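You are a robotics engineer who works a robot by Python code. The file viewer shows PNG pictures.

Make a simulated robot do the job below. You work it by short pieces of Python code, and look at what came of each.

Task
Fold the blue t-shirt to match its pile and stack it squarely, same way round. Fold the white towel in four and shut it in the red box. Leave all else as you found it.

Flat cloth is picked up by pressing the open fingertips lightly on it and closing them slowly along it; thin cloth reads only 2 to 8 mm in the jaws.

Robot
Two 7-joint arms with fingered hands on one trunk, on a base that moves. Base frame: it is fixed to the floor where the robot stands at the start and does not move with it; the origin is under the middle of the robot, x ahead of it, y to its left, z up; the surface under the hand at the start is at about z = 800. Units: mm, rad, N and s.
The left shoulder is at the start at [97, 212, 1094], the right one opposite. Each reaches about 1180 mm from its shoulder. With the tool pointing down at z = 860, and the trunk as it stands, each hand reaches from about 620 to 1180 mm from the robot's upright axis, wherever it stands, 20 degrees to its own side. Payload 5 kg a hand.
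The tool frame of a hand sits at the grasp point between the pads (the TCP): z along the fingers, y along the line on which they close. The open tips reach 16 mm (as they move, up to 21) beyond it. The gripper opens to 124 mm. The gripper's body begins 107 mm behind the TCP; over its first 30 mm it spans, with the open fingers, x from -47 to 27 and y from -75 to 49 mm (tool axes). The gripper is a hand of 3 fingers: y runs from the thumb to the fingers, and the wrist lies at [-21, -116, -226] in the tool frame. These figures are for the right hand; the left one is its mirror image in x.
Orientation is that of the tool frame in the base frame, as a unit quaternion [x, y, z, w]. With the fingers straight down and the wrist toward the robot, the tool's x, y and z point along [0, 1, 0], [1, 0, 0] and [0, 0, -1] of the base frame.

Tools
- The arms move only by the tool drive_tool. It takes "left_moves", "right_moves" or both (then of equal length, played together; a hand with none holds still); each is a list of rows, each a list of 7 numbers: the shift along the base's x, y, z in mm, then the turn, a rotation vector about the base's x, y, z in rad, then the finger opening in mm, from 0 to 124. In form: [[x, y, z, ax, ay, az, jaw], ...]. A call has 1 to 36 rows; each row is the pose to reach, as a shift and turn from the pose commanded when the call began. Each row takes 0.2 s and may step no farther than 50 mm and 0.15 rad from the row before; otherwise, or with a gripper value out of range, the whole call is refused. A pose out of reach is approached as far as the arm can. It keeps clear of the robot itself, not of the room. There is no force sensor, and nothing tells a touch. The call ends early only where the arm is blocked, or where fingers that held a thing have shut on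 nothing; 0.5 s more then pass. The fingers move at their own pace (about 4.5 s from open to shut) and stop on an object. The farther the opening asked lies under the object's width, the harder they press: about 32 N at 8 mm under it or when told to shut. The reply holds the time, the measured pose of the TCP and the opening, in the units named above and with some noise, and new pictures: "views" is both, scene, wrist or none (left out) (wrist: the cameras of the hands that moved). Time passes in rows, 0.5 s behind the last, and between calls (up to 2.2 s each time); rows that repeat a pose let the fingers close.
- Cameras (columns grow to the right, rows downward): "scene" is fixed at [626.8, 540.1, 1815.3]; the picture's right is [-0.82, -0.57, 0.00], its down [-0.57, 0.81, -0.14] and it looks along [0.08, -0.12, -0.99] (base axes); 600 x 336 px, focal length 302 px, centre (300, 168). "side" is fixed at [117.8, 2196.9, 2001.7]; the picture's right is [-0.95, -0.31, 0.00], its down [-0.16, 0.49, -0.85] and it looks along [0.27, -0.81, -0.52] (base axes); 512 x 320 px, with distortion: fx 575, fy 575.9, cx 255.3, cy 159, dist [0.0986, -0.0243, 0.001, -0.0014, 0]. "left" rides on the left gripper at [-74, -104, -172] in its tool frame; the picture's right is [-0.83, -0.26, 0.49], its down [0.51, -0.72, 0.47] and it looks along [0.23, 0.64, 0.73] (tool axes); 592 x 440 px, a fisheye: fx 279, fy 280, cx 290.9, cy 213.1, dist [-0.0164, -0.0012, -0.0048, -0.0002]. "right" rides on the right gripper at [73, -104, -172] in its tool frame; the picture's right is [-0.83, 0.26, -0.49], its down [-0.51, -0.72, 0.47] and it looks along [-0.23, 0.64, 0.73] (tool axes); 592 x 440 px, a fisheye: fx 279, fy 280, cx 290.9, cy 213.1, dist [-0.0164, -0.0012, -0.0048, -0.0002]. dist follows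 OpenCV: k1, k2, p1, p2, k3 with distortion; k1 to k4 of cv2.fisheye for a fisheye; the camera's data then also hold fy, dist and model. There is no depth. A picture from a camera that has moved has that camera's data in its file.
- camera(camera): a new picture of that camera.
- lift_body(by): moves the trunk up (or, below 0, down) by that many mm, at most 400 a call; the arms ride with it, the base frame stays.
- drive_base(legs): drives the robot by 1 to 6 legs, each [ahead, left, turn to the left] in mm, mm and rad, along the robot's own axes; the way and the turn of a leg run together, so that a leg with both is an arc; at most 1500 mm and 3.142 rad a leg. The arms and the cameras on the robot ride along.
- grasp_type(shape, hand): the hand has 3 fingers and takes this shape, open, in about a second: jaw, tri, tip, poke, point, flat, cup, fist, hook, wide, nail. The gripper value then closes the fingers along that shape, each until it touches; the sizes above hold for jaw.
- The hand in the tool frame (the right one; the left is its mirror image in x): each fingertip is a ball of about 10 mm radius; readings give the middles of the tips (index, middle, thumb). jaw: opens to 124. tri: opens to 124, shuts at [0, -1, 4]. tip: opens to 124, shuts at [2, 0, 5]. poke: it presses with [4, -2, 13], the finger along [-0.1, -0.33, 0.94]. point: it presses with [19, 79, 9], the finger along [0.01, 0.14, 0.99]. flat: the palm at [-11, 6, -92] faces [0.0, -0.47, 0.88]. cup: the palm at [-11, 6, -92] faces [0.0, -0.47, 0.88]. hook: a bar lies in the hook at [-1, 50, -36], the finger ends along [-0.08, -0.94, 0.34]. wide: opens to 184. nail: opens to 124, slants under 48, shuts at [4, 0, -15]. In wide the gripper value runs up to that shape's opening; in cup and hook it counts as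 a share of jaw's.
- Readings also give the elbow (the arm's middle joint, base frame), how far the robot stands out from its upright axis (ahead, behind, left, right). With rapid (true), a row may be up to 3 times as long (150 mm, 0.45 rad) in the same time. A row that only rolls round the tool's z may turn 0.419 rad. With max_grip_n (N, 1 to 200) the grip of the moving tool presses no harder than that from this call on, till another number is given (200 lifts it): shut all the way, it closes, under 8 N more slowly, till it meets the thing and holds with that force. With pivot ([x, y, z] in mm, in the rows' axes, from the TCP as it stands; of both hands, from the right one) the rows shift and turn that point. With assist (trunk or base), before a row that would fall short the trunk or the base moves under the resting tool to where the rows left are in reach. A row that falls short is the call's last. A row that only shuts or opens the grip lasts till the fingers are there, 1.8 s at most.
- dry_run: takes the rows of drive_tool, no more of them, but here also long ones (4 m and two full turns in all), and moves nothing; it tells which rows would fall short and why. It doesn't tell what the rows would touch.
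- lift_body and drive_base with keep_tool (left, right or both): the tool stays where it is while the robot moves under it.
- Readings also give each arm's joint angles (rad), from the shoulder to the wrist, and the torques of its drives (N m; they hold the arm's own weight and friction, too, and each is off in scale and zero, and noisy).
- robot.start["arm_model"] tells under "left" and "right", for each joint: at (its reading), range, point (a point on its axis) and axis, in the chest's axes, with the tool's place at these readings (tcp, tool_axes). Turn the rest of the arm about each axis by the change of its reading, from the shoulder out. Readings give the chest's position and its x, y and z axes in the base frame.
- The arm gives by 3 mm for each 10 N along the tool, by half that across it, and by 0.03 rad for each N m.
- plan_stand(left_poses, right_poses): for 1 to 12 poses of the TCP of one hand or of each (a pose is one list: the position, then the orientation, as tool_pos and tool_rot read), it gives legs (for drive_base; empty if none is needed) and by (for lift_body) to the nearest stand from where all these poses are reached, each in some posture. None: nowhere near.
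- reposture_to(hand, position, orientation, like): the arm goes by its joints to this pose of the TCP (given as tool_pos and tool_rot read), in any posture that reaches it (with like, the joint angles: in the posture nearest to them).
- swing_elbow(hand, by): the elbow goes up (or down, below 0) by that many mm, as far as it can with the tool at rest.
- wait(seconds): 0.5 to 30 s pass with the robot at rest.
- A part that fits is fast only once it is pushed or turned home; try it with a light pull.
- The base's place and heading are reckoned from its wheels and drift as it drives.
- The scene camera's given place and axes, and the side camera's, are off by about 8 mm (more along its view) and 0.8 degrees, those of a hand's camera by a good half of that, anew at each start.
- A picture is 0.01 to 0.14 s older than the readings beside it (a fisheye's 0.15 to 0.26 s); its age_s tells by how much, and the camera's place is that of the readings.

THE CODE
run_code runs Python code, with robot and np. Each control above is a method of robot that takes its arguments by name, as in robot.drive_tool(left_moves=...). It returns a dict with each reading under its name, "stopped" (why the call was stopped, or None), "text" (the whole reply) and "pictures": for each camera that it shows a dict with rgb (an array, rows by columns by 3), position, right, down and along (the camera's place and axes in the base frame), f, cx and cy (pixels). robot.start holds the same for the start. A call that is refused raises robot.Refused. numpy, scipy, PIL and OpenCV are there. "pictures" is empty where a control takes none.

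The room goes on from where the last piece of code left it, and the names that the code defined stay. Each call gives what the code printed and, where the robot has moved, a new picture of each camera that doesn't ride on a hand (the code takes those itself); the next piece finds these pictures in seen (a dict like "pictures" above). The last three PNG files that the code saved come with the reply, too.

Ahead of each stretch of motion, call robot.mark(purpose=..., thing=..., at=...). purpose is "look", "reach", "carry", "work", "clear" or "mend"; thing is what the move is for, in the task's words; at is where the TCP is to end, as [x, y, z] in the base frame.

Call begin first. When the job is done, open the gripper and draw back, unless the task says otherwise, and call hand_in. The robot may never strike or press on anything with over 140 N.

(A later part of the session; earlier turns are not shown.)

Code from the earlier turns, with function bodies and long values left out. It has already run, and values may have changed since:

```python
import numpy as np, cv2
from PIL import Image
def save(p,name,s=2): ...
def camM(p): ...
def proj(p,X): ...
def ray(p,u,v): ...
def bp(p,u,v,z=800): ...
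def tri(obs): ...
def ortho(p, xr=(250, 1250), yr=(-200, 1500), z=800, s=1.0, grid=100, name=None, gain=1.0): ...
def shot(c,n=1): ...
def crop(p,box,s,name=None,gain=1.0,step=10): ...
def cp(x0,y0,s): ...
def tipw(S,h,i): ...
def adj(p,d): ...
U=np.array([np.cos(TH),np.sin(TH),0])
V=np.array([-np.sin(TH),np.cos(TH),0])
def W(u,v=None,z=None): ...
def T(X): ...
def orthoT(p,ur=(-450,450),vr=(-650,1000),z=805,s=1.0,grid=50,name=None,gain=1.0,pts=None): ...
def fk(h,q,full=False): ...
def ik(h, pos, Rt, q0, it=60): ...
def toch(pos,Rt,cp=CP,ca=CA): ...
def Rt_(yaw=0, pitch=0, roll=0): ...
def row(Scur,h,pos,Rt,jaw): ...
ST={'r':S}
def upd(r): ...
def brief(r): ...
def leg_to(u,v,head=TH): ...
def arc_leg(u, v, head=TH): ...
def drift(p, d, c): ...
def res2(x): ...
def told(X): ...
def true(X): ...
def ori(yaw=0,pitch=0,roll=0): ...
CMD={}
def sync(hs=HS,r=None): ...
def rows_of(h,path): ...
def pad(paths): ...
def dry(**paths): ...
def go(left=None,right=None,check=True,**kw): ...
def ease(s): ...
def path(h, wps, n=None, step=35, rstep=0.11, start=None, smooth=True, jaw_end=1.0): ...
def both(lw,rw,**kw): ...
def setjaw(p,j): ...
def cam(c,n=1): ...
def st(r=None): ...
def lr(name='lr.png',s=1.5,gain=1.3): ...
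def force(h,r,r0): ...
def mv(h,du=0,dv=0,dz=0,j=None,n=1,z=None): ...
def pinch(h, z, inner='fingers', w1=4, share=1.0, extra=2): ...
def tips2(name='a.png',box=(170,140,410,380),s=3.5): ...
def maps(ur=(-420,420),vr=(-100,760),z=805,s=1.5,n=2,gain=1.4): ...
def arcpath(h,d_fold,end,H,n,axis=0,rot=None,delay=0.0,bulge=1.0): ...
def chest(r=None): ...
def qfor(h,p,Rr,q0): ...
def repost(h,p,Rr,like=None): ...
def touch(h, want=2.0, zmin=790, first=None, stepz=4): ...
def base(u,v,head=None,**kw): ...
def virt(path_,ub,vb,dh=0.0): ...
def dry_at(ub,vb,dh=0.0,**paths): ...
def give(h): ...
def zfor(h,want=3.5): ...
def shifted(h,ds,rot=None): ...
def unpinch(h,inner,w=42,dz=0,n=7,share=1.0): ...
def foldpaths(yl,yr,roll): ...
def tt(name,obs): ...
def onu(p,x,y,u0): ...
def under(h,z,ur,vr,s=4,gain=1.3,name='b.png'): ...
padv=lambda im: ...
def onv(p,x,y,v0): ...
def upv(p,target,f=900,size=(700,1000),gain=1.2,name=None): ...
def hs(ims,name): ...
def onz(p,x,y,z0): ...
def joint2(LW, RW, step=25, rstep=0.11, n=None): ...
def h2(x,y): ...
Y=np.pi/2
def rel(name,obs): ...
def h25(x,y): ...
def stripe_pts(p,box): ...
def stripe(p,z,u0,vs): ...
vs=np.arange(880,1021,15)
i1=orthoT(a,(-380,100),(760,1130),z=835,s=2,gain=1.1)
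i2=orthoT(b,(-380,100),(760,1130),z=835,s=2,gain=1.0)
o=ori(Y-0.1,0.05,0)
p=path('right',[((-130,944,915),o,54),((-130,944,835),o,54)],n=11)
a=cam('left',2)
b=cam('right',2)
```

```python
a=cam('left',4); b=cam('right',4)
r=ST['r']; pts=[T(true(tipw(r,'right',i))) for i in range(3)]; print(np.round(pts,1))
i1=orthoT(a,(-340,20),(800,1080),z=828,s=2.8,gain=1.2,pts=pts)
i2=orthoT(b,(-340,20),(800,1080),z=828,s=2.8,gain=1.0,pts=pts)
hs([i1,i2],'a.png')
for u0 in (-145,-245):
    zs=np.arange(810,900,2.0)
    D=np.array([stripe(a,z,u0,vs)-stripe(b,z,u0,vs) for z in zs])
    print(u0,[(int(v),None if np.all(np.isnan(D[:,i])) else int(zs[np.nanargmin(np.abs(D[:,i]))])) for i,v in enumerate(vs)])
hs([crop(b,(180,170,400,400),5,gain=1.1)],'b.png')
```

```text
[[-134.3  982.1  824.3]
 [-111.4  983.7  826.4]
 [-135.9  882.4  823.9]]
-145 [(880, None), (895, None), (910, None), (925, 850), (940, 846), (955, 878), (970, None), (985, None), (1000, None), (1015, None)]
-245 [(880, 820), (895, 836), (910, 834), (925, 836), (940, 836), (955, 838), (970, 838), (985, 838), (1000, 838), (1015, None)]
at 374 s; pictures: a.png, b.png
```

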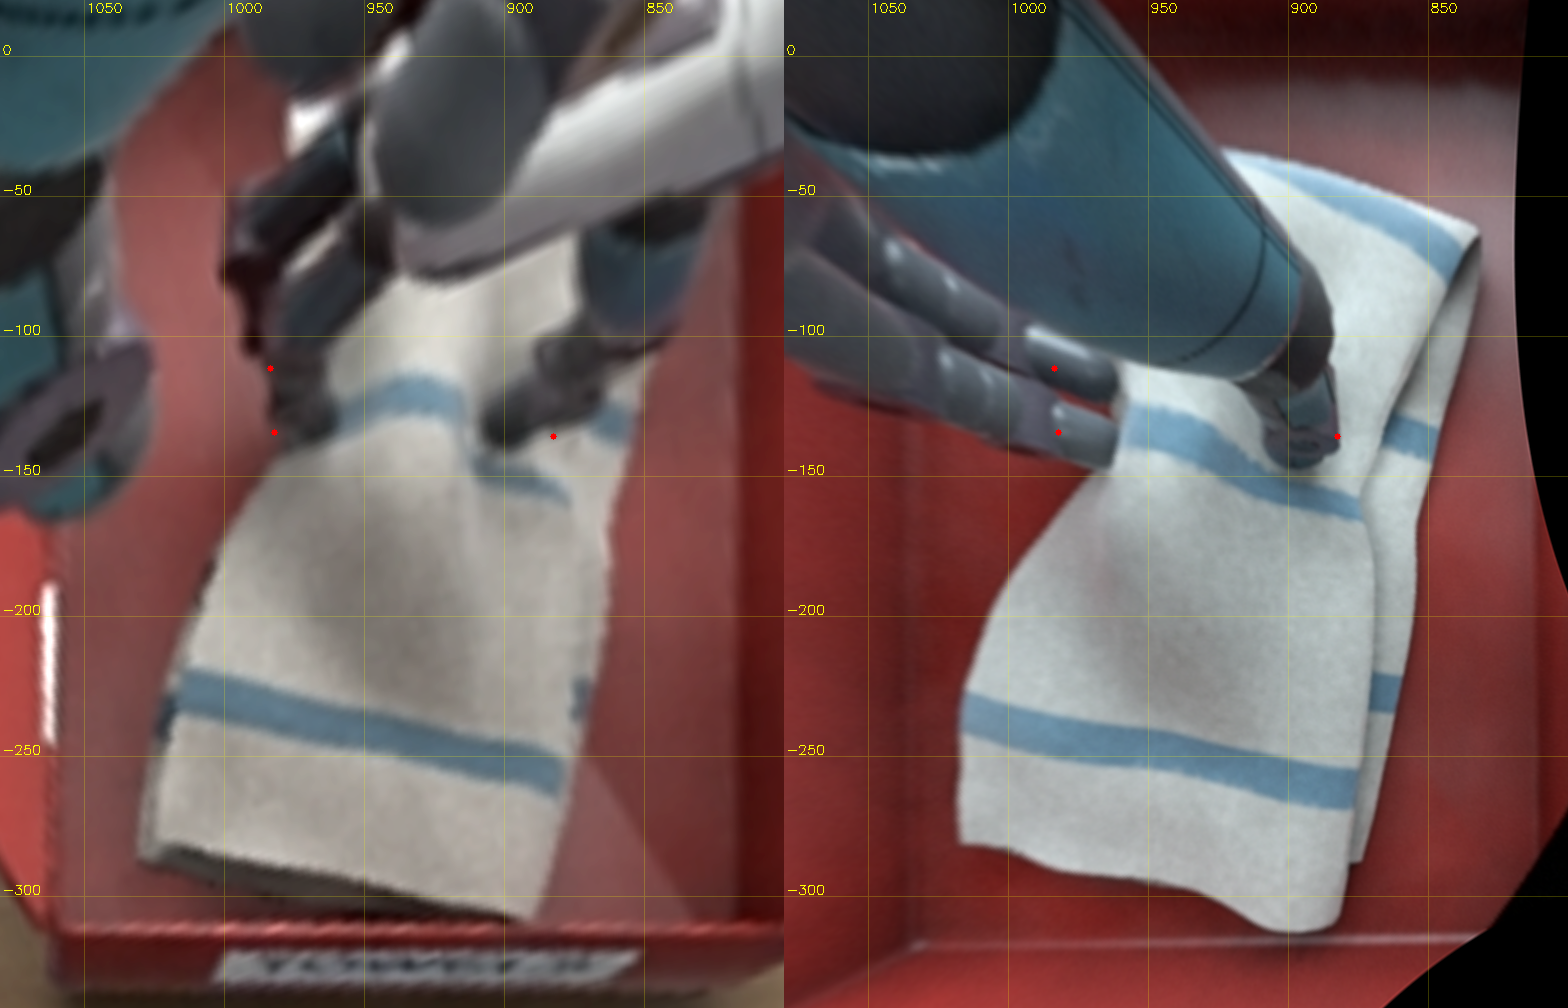

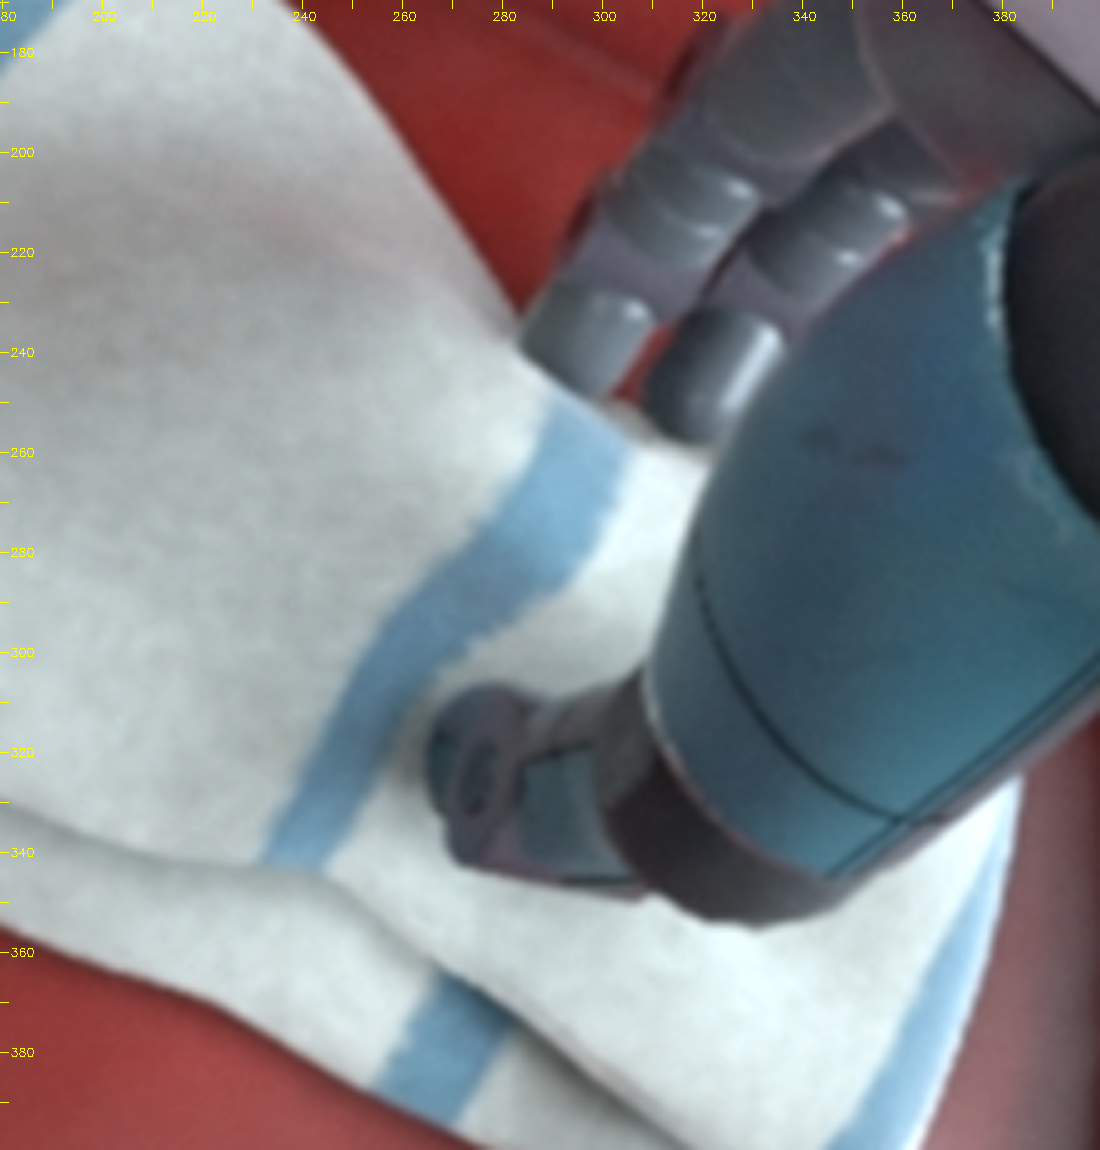

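```python
r=robot.camera(camera='right'); print(r['text'][:1800])
```

```text
taken
at 374 s; pictures: none, as the robot has not moved
```

```python
print(r.keys()); print({k:v for k,v in r.items() if k not in ('pictures',)})
print({k:v for k,v in r['pictures']['right'].items() if k!='rgb'})
rr=robot.dry_run(right_moves=[[0,0,1,0,0,0,84]]); print(rr['text'][:1500])
print(ST['r']['text'][:1800])
```

```text
dict_keys(['stopped', 'text', 'taken', 'pictures'])
{'stopped': None, 'text': 'taken', 'taken': ''}
{'position': array([ 444.4, 1314.8,  994.7]), 'right': array([0.8214, 0.2625, 0.5064]), 'down': array([ 0.5277, -0.6867, -0.5001]), 'along': array([ 0.2165,  0.678 , -0.7025]), 'f': 279.0, 'cx': 290.9, 'cy': 213.1, 'fy': 280.0, 'dist': array([-0.0164, -0.0012, -0.0048, -0.0002]), 'model': 'fisheye', 'age_s': 0.214}
every row is in reach
right fingertips at the last pose, as now bent (base frame): [[508.0, 1462.0, 823.0], [531.0, 1466.0, 823.0], [517.0, 1393.0, 821.0]]
t: 373.7
left_tool_pos: [300.3, 1506.9, 1195.5]
left_tool_rot: [0.902, 0.431, 0.004, 0.001]
left_gripper_width: 36.1
left_shape: jaw
left_fingertips: [[-8.5, 26.6, 4.7], [14.1, 28.3, 4.8], [0.0, -27.4, 2.8]]
left_joint angles: [2.621, 1.396, -1.302, 1.864, 2.028, -1.562, -0.197]
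left_joint torques: [19.15, -13.9, 15.9, -2.92, 0.37, 1.03, 0.12]
left_elbow: [-110.1, 1714.1, 1151.9]
right_tool_pos: [515.7, 1427.8, 828.1]
right_tool_rot: [-0.013, 1.0, 0.019, 0.001]
right_gripper_width: 79.4
right_shape: jaw
right_fingertips: [[7.4, 46.6, 5.6], [-15.2, 50.5, 3.7], [-0.5, -52.7, 2.2]]
right_joint angles: [2.03, 0.07, -1.419, 1.239, 1.592, -0.998, -0.363]
right_joint torques: [41.03, -2.95, 16.2, 1.82, 0.4, 0.95, 0.01]
right_elbow: [385.0, 889.9, 1020.9]
right joints allow a turn about the tool's z of: [2.793, -1.222]
trunk travel left (down, up): [-284.0, 280.0]
robot x, y, heading: [-210.0, 1016.9, 0.144]
stands out: [840.0, 300.0, 760.0, 300.0]
chest position: [-130.6, 1026.7, 1106.6]
chest axes: [[0.8035, 0.1167, -0.5838], [-0.1435, 0.9896, 0.0003], [0.5777, 0.0836, 0.8119]]
at 374 s; pictures: scene, side
```

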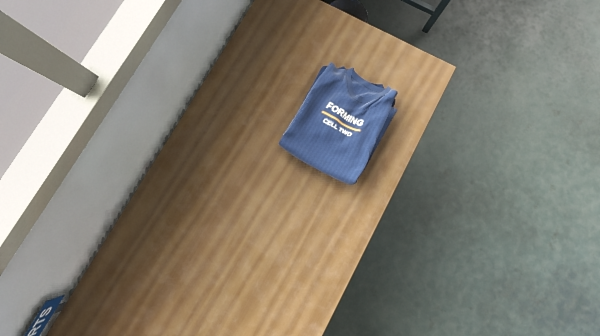

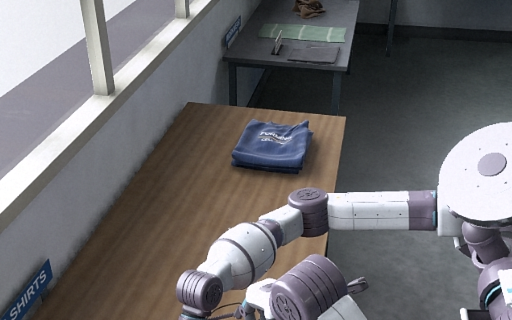

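```python
robot.mark(purpose='mend',thing='white towel',at=W(-130,944,900).tolist())
p0,_,_=CMD['right']; o=ori(Y-0.1,0.012,0)
p=[(np.r_[p0[:2],826.5],o,56)]
for k in range(1,9): p.append((np.array([p0[0]+k/8,p0[1]+8*k/8,826.5]),o,56+4.75*k))
q=p[-1][0]
for dz,j in ((1.5,98),(5,102),(12,102),(24,102),(40,102),(58,102),(74,102)): p.append((q+[0,0,dz],o,j))
go(right=p,check=False); st()
a=cam('left',4); b=cam('right',4)
i1=orthoT(a,(-340,20),(800,1080),z=832,s=2.8,gain=1.2)
i2=orthoT(b,(-340,20),(800,1080),z=832,s=2.8,gain=1.0)
hs([i1,i2],'a.png')
hs([crop(a,(255,200,415,335),6,gain=1.15),crop(b,(60,100,420,430),2.5,gain=0.95)],'lr.png')
def hts(a,b):
  for u0 in (-145,-245):
    zs=np.arange(810,900,2.0)
    D=np.array([stripe(a,z,u0,vs)-stripe(b,z,u0,vs) for z in zs])
    print(u0,[(int(v),None if np.all(np.isnan(D[:,i])) else int(zs[np.nanargmin(np.abs(D[:,i]))])) for i,v in enumerate(vs)])
hts(a,b)
```

```text
t 378.6 
  left at [-335.  1040.  1194.9] cmd [-335. 1040. 1195.] w 36.1 tq [19.19, -13.72, 16.28, -4.08, 0.28, 1.07, 0.32] tips [[-8.5, 26.6, 4.7], [14.1, 28.3, 4.8], [0.0, -27.4, 2.8]]
  right at [-129.9  943.2  899.8] cmd [-130.   944.   900.5] w 102.6 tq [45.82, -0.75, 18.72, 0.27, 0.62, 0.87, 0.06] tips [[9.2, 59.3, 4.5], [-16.5, 61.2, 4.9], [0.2, -62.3, 3.9]]
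-145 [(880, 838), (895, 838), (910, 844), (925, 854), (940, 860), (955, 856), (970, 846), (985, None), (1000, None), (1015, None)]
-245 [(880, 828), (895, 838), (910, 834), (925, 834), (940, 836), (955, 838), (970, 838), (985, 840), (1000, 842), (1015, None)]
at 379 s; pictures: scene, side, a.png, lr.png
```

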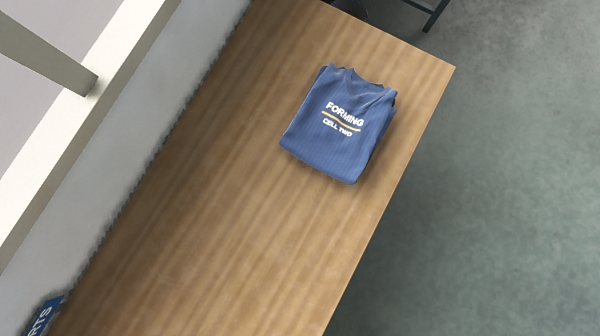

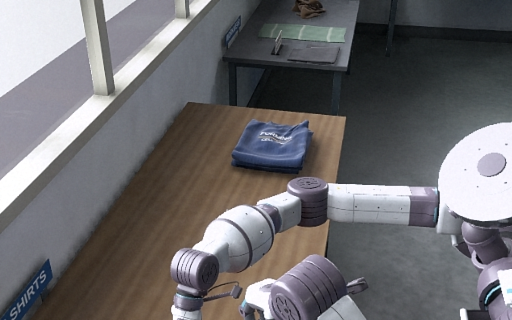

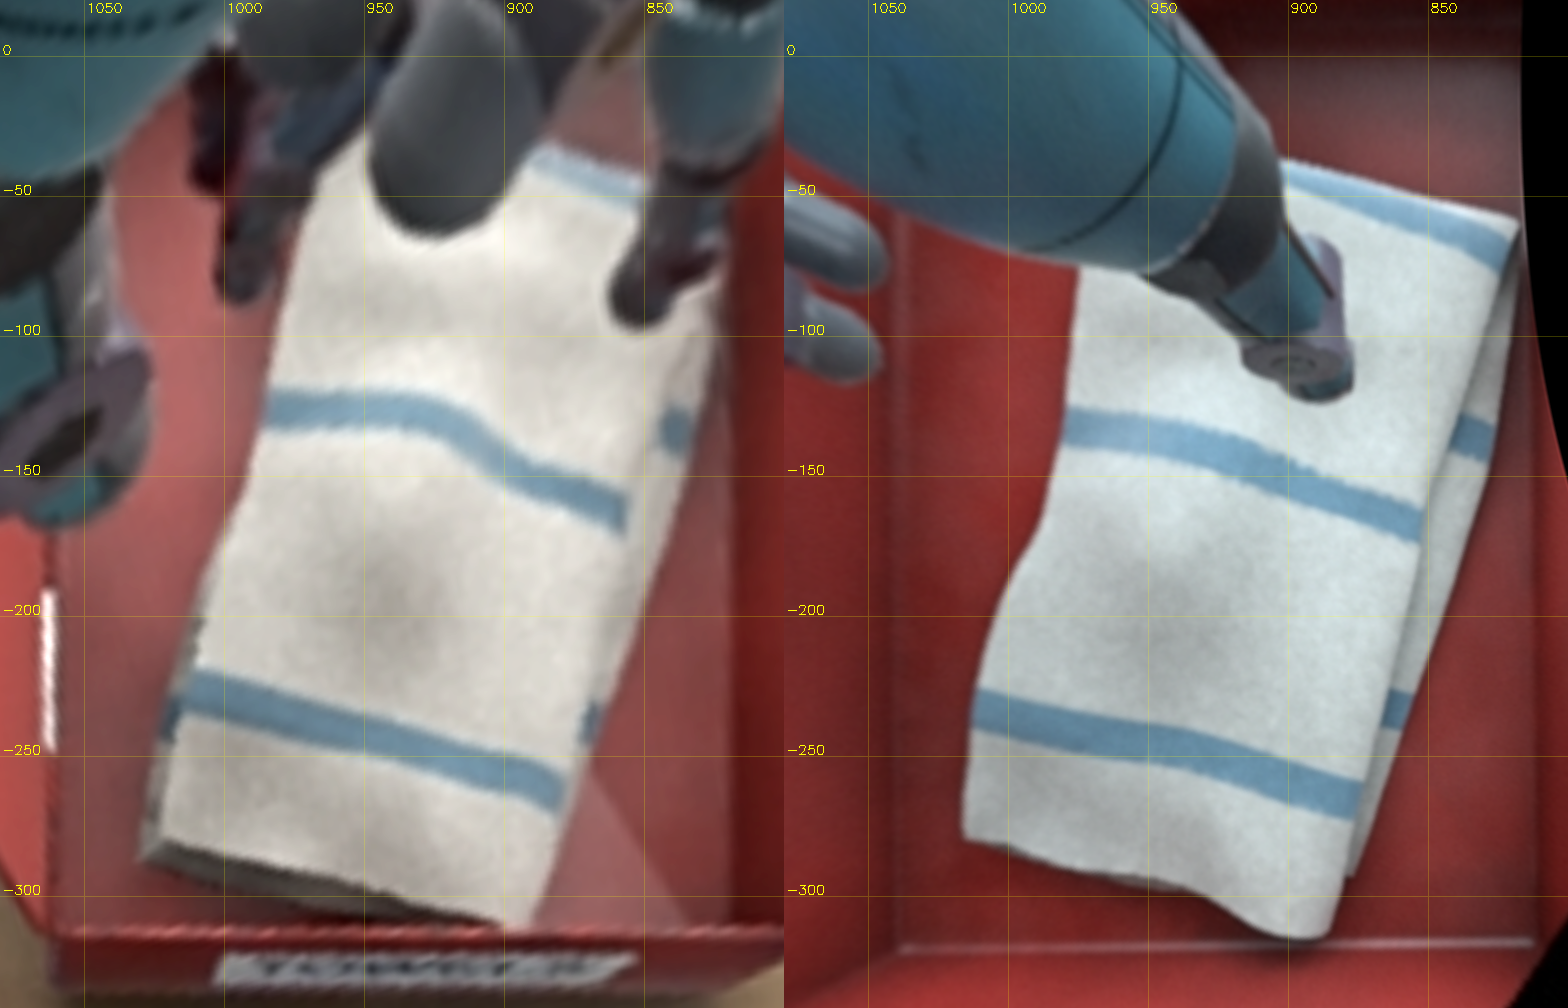

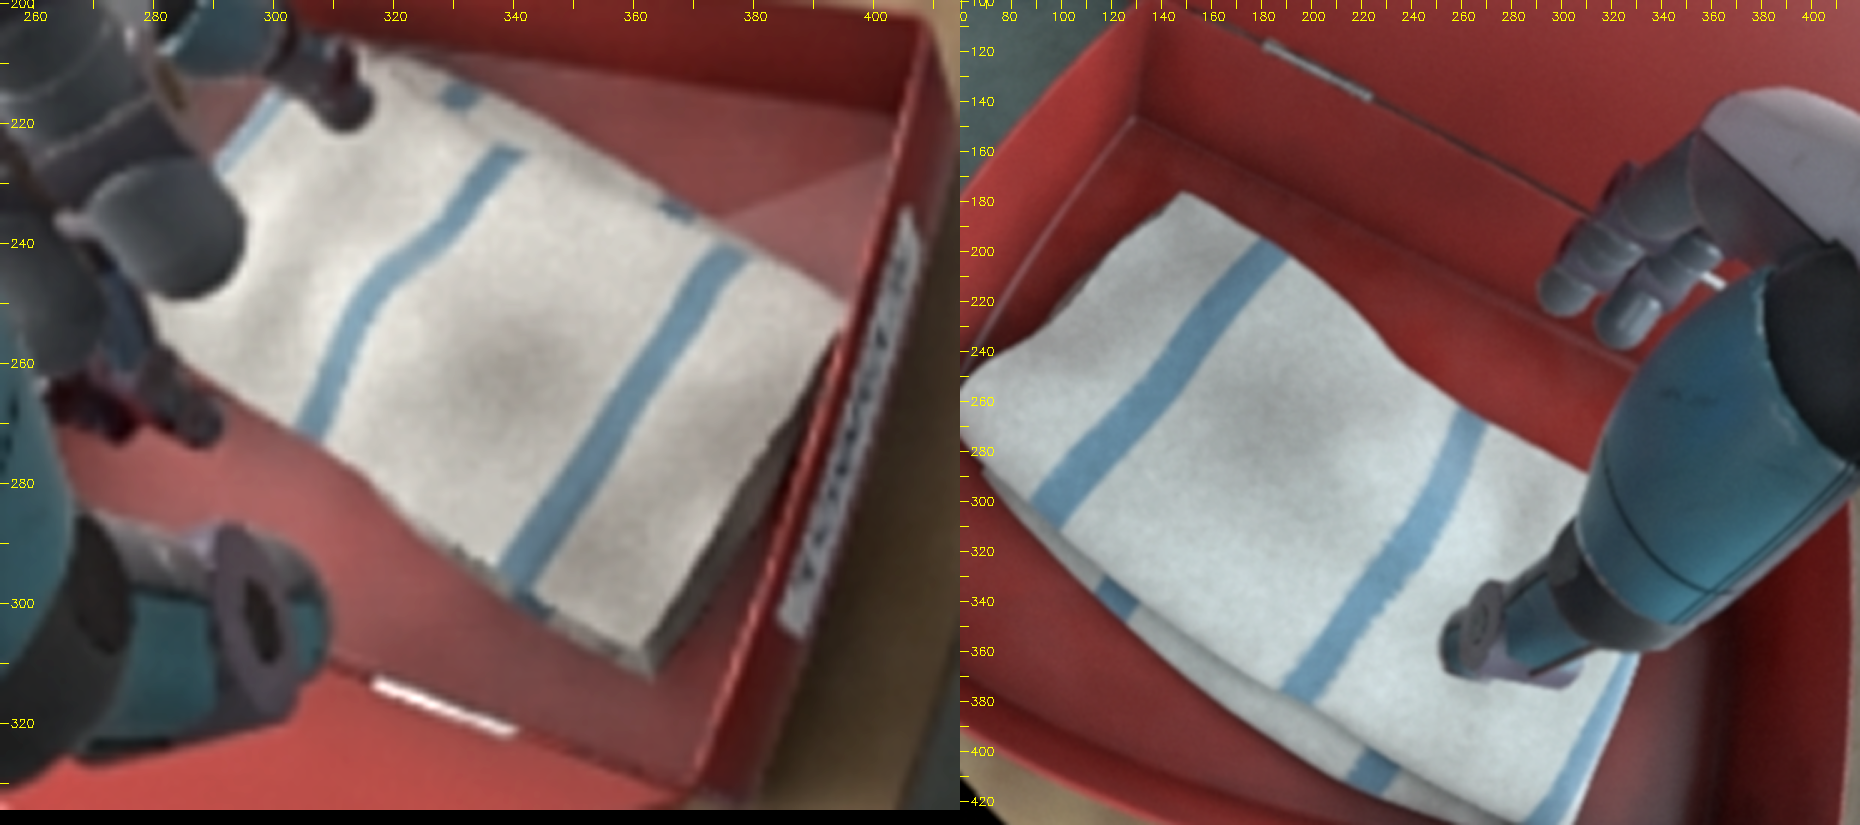

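```python
HV,HZ,LL=1063,886,257
def lidpt(u,th,r=LL,d=0): 
    t=np.radians(th); return np.array([u,HV-r*np.cos(t)-d*np.sin(t),HZ+r*np.sin(t)-d*np.cos(t)])
def overlay(p,th,name=None,s=2,gain=1.2):
    im=crop(p,(0,0,592,440),s,gain=gain,step=20)
    L=[[lidpt(-327,th,0),lidpt(-327,th),lidpt(46,th),lidpt(46,th,0),lidpt(-327,th,0)],[(-327,1061,885),(-327,807,885),(46,807,885),(46,1061,885)]]
    for poly in L:
        for A,B in zip(poly[:-1],poly[1:]):
            for q in proj(p,W(np.linspace(np.array(A,float),np.array(B,float),20))):
                cv2.circle(im,(int((q[0]+.5)*s),int((q[1]+.5)*s)),1,(0,255,0),-1)
    if name: Image.fromarray(im).save(name)
    return im
hs([overlay(a,101,s=1.7),overlay(b,101,s=1.7)],'a.png')
def cage(th,pit,w=30,Rf=238,u=-270):
    al=np.radians(90-th)+pit; h=w/2+10
    o=ori(-Y,pit,0); c=lidpt(u,th,Rf-h*np.sin(max(al,0)))
    zt=o.apply([0,0,1]); zT=np.array([zt@U,zt@V,zt[2]])
    return (c-4*zT+[0,0,5],o,w)
arc=[cage(th,np.interp(th,[8,50,101],[-0.68,-0.33,0.1])) for th in np.linspace(101,8,16)]
for q in arc[::3]: print(q[0].round(0))
pre=(arc[0][0]+[0,10,60],arc[0][1],44)
pl=path('left',[pre,arc[0]]+arc[1:],step=30)
pr=path('right',[((-130,930,985),ori(Y,0,0),110),((-280,500,1000),ori(1.2,0,0),124)],step=40)
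print(len(pl),len(pr)); print(dry(left=pl,right=pr))
```

```text
[-270. 1109. 1129.]
[-270. 1032. 1129.]
[-270.  960. 1103.]
[-270.  901. 1057.]
[-270.  860.  995.]
[-270.  842.  925.]
28 17
True
at 379 s; pictures: scene, side
```

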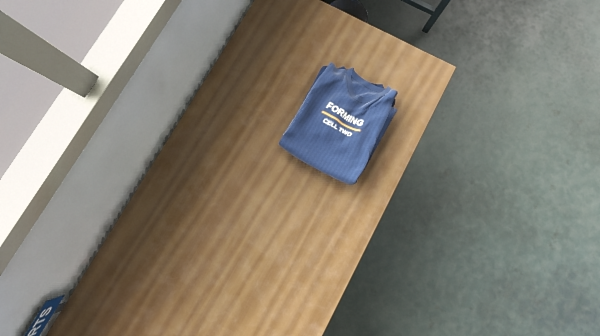

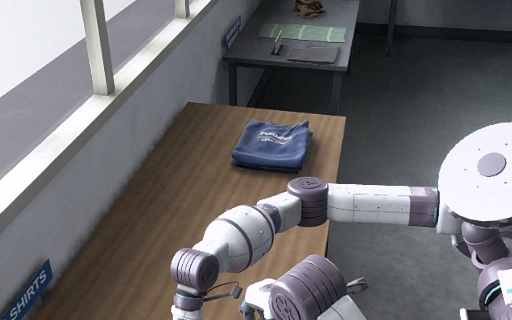

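View /tmp/a.png

```text
The path /tmp/a.png does not exist. Please provide a valid path.
```

```python
hs([overlay(a,101,s=1.7),overlay(b,101,s=1.7)],'c.png')
```

```text
at 379 s; pictures: none, as the robot has not moved
```

```python
hs([overlay(a,101,s=1.5),overlay(b,101,s=1.5)],'c.png')
```

```text
at 379 s; pictures: c.png
```

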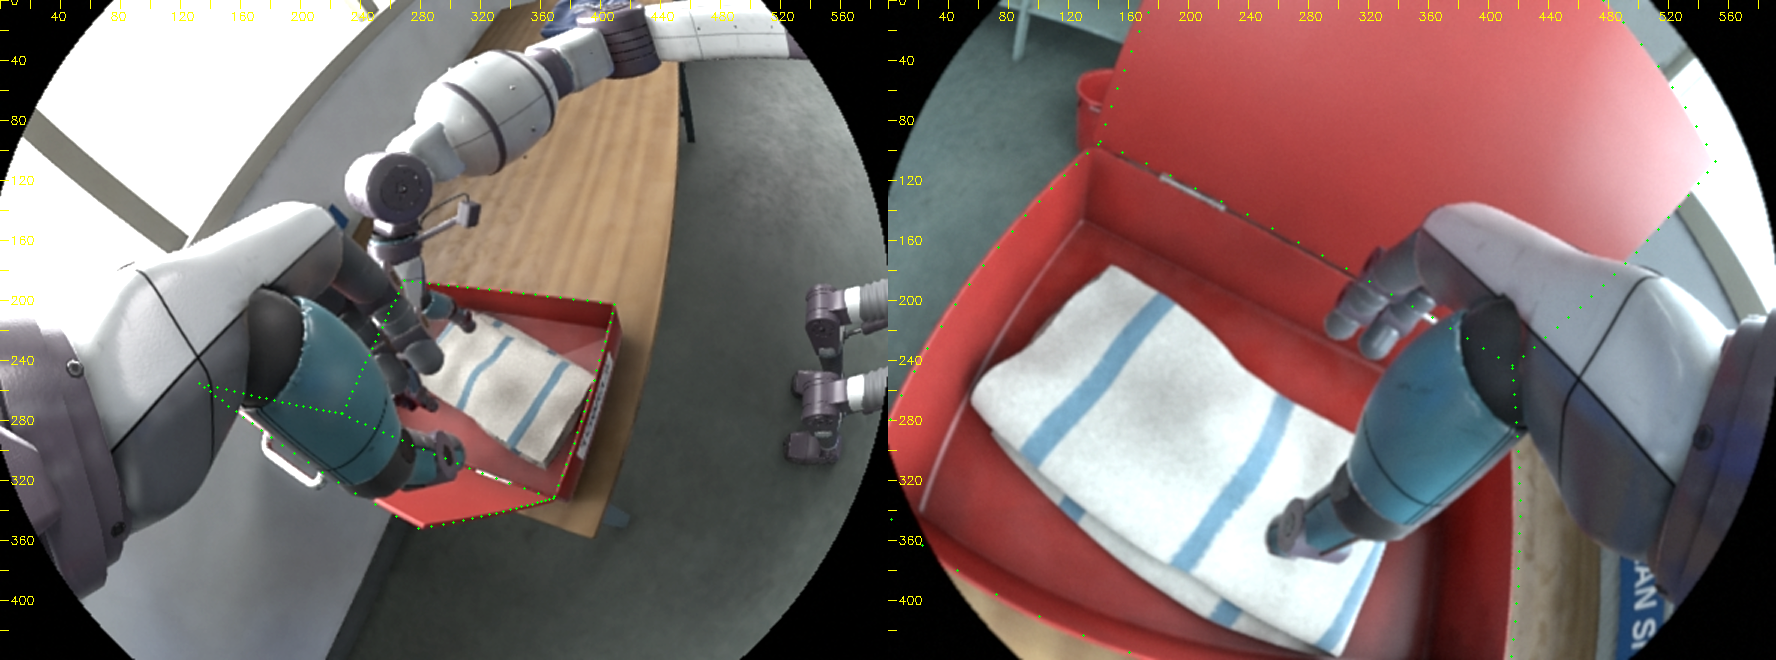

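```python
robot.mark(purpose='reach',thing='lid of the red box',at=W(arc[0][0]).tolist())
pl=path('left',[pre,(arc[0][0],arc[0][1],32)],n=17)
pr=path('right',[((-130,930,985),ori(Y,0,0),110),((-280,500,1000),ori(1.2,0,0),124)],n=17)
go(left=pl,right=pr); st()
a=cam('left',2); b=cam('right',2)
hs([overlay(a,101,s=1.5),overlay(b,101,s=1.5)],'c.png')
```

```text
t 382.4 
  left at [-270.7 1109.2 1128.3] cmd [-270.  1108.8 1128.6] w 31.2 tq [25.72, -8.18, 18.28, -0.84, 1.1, 0.25, 0.13] tips [[-7.8, 21.9, 4.5], [15.6, 25.0, 3.8], [-0.3, -21.3, 1.3]]
  right at [-280.1  498.8  999.3] cmd [-280.  500. 1000.] w 118.6 tq [28.71, 0.01, 17.83, -3.94, 0.38, 1.06, 0.07] tips [[9.3, 68.5, 4.8], [-15.4, 70.9, 4.9], [-0.5, -72.9, 2.2]]
at 382 s; pictures: scene, side, c.png
```

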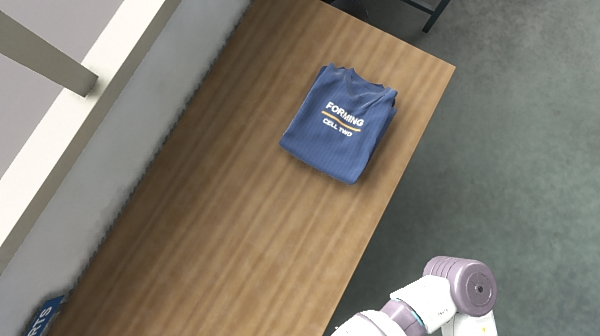

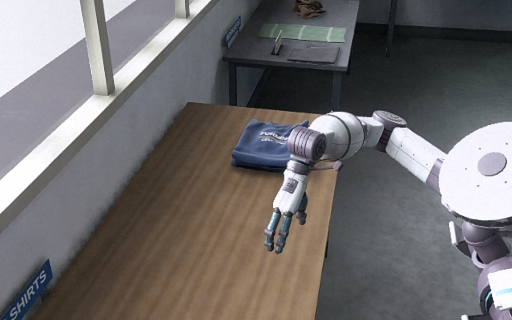

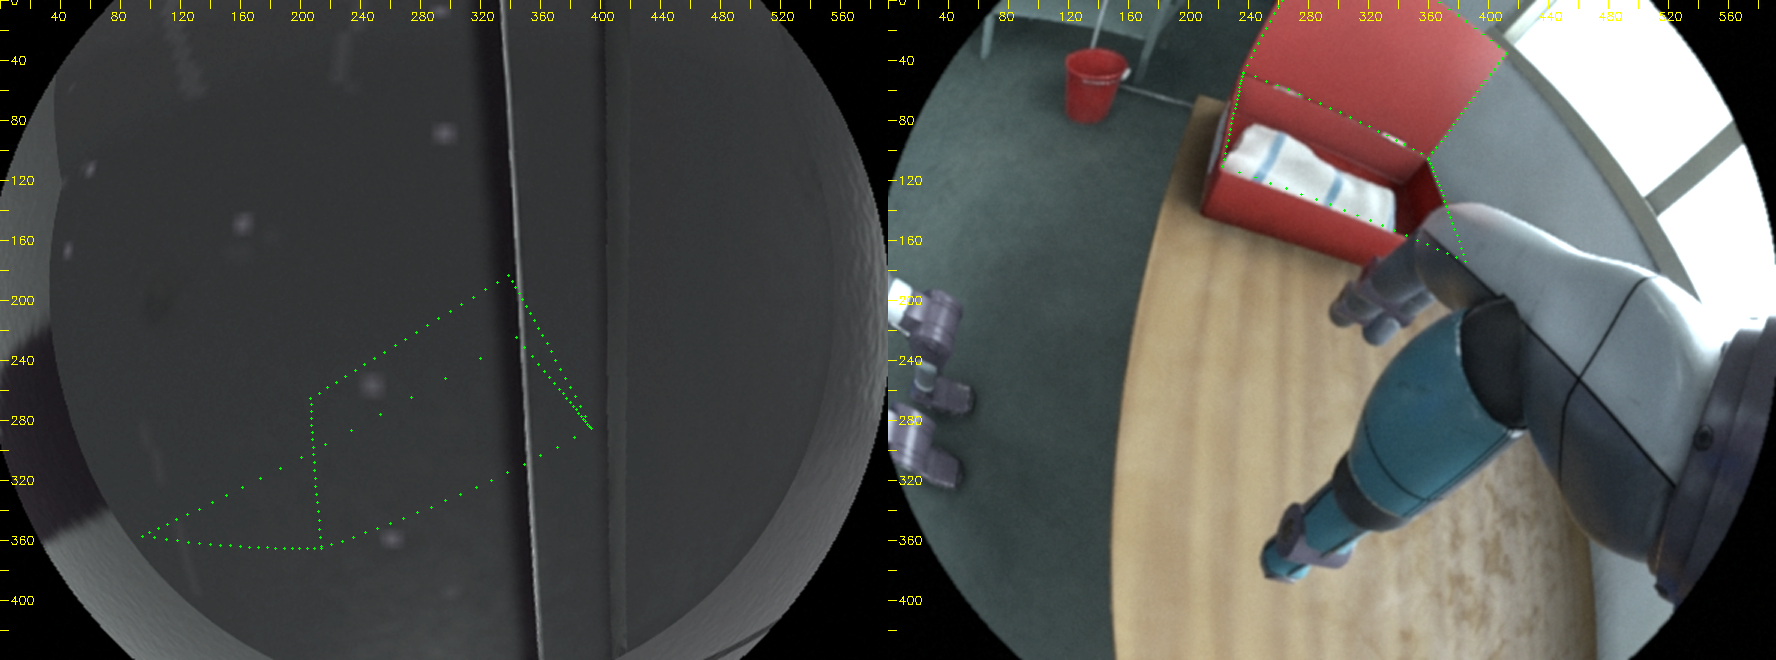

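```python
def cg(th,**k): return cage(th,np.interp(th,[8,50,101],[-0.68,-0.33,0.1]),**k)
robot.mark(purpose='work',thing='lid of the red box',at=W(cg(12)[0]).tolist())
s=np.arange(1,15)/14; ths=101-(101-55)*(0.5*s+0.5*ease(s))
go(left=[cg(t) for t in ths]); st()
a=cam('left',2); b=cam('right',2)
hs([overlay(a,55,s=1.5),overlay(b,55,s=1.5)],'c.png')
```

```text
t 386.4 
  left at [-270.1  930.3 1083.8] cmd [-270.   929.9 1083.3] w 29.3 tq [29.45, -5.88, 19.57, -4.15, 0.53, 0.16, 0.23] tips [[-8.4, 25.2, 6.0], [15.8, 24.6, 4.3], [-0.6, -24.6, 3.1]]
  right at [-279.7  499.1  999.1] cmd [-280.  500. 1000.] w 118.6 tq [28.45, 0.17, 18.29, -3.8, 0.26, 1.1, 0.04] tips [[9.3, 68.5, 4.8], [-15.4, 70.9, 4.9], [-0.5, -72.9, 2.2]]
at 386 s; pictures: scene, side, c.png
```

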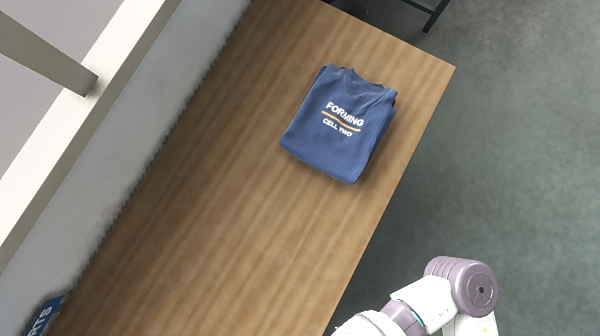

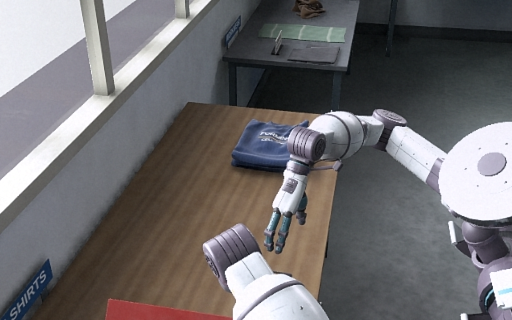

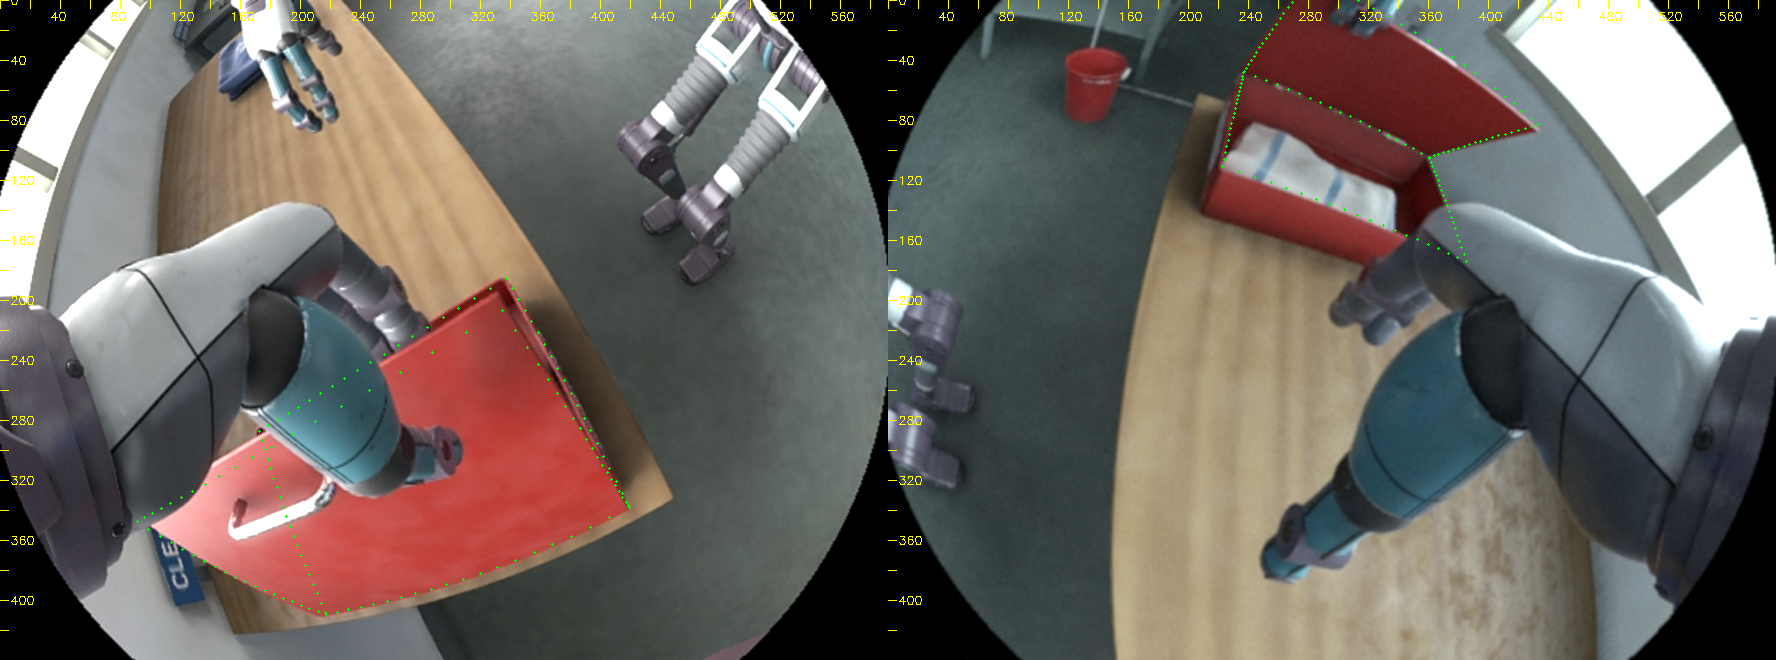

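```python
hs([crop(a,(240,170,380,320),6,gain=1.1),crop(b,(280,0,450,130),6,gain=1.3)],'c.png')
r=ST['r']; 
for i in range(3):
    q=T(true(tipw(r,'left',i))); print(q.round(1), np.hypot(q[1]-HV,q[2]-HZ).round(1), np.degrees(np.arctan2(q[2]-HZ,HV-q[1])).round(1))
```

```text
[-278.5  907.8 1070.9] 241.4 50.0
[-254.3  907.9 1072.8] 242.8 50.3
[-270.7  954.8 1087.8] 228.9 61.8
at 386 s; pictures: c.png
```

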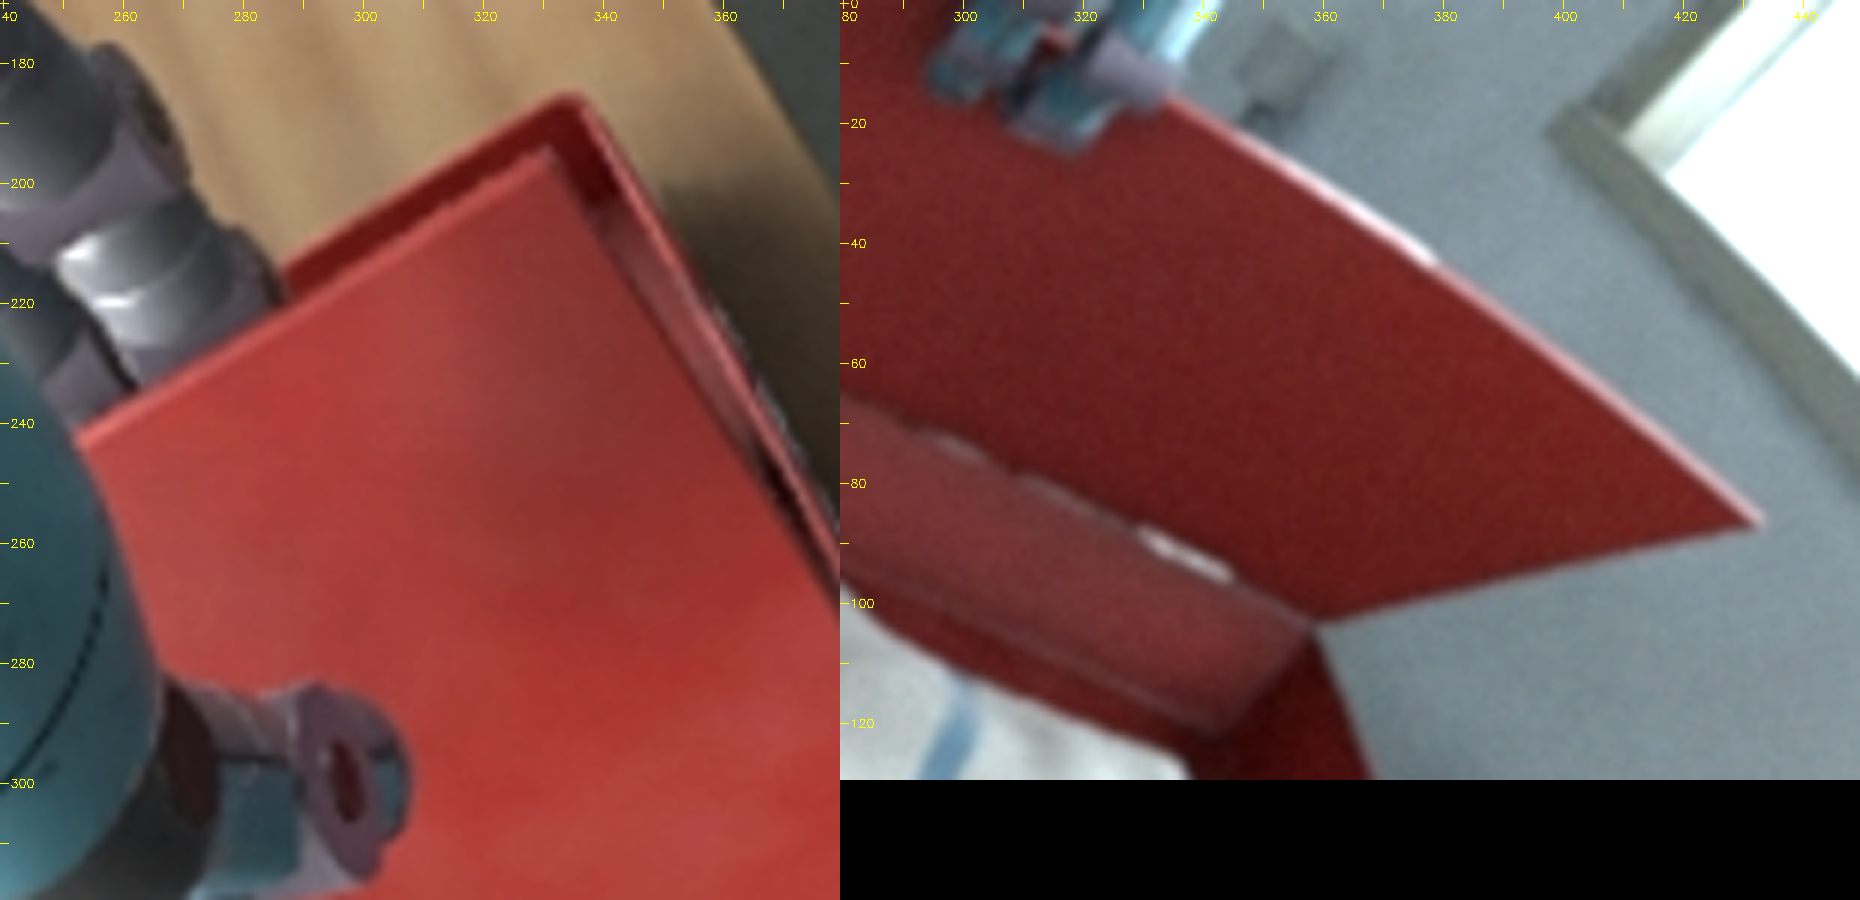

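```python
for q in (onu(a,331.5,195,-327), onu(b,432,87,46)):
    print(q, np.hypot(q[1]-HV,q[2]-HZ).round(1), np.degrees(np.arctan2(q[2]-HZ,HV-q[1])).round(1))
s=np.arange(1,14)/13; ths=55-(55-11)*(0.5*s+0.5*ease(s))
go(left=[cg(t) for t in ths]); st()
a=cam('left',2); b=cam('right',2)
r=ST['r']
for i in range(3):
    q=T(true(tipw(r,'left',i))); print(q.round(1), np.hypot(q[1]-HV,q[2]-HZ).round(1), np.degrees(np.arctan2(q[2]-HZ,HV-q[1])).round(1))
hs([overlay(a,9,s=1.5),crop(b,(190,30,400,190),4.2,gain=1.3)],'c.png')
```

```text
[-327.  895. 1068.] 247.7 47.3
[  46.  909. 1087.] 253.2 52.5
t 389.6 
  left at [-270.2  843.4  937. ] cmd [-270.   843.2  936.4] w 30.4 tq [34.09, -1.43, 18.65, -2.35, -0.15, -0.35, 0.0] tips [[-8.3, 24.9, 5.0], [16.7, 24.2, 5.3], [-0.6, -24.6, 3.1]]
  right at [-279.7  499.1  999.2] cmd [-280.  500. 1000.] w 118.6 tq [28.15, 0.25, 18.18, -3.96, 0.28, 1.12, 0.04] tips [[9.3, 68.5, 4.8], [-15.4, 70.9, 4.9], [-0.5, -72.9, 2.2]]
[-278.4  826.7  917.8] 238.5 7.7
[-253.4  827.4  918.1] 237.7 7.8
[-270.9  864.8  949.5] 208.1 17.8
at 390 s; pictures: scene, side, c.png
```

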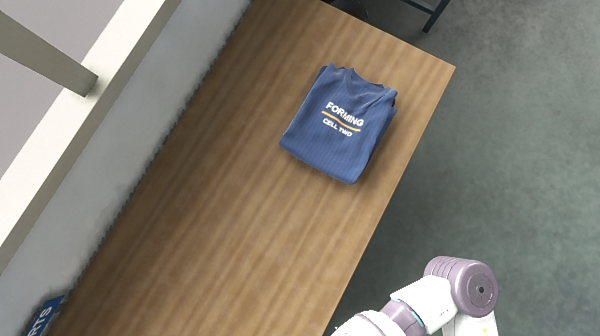

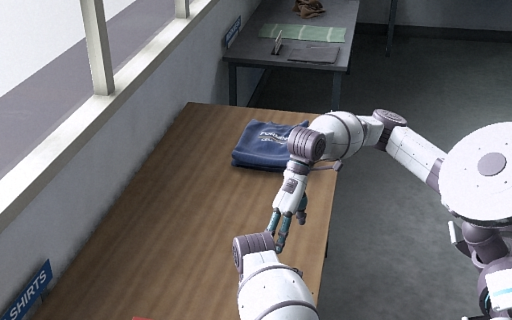

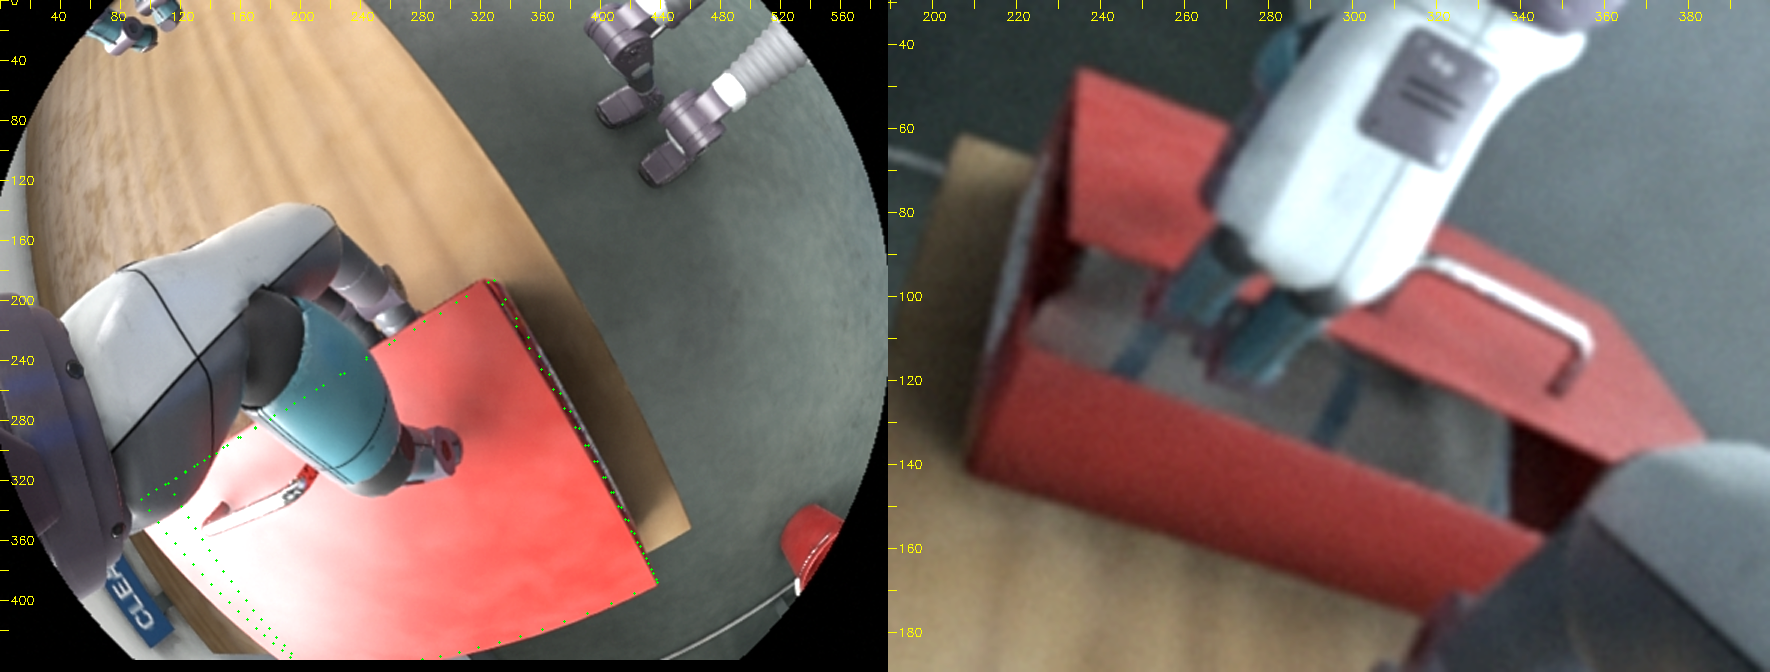

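```python
hs([crop(b,(215,70,315,150),12,gain=1.6,step=5)],'c.png')
print('wall',onv(b,275,129.5,807),onv(b,223,111.5,807),onv(b,340,155,807))
print('lid edge',onv(b,233,86,811),onv(b,340,130,811))
print('finger low',onu(b,279,121.5,-250),onv(b,279,121.5,815),onv(b,279,121.5,800))
for i in range(3): print(proj(b,true(tipw(r,'left',i))))
```

```text
wall [-228.  807.  883.] [-326.  807.  883.] [-84. 807. 883.]
lid edge [-329.  811.  935.] [-122.  811.  934.]
finger low [-250.  760.  936.] [-227.  815.  897.] [-234.  800.  907.]
[257.92109246  98.75504356]
[271.26259641 103.4234609 ]
[270.42983012  75.06134455]
at 390 s; pictures: c.png
```

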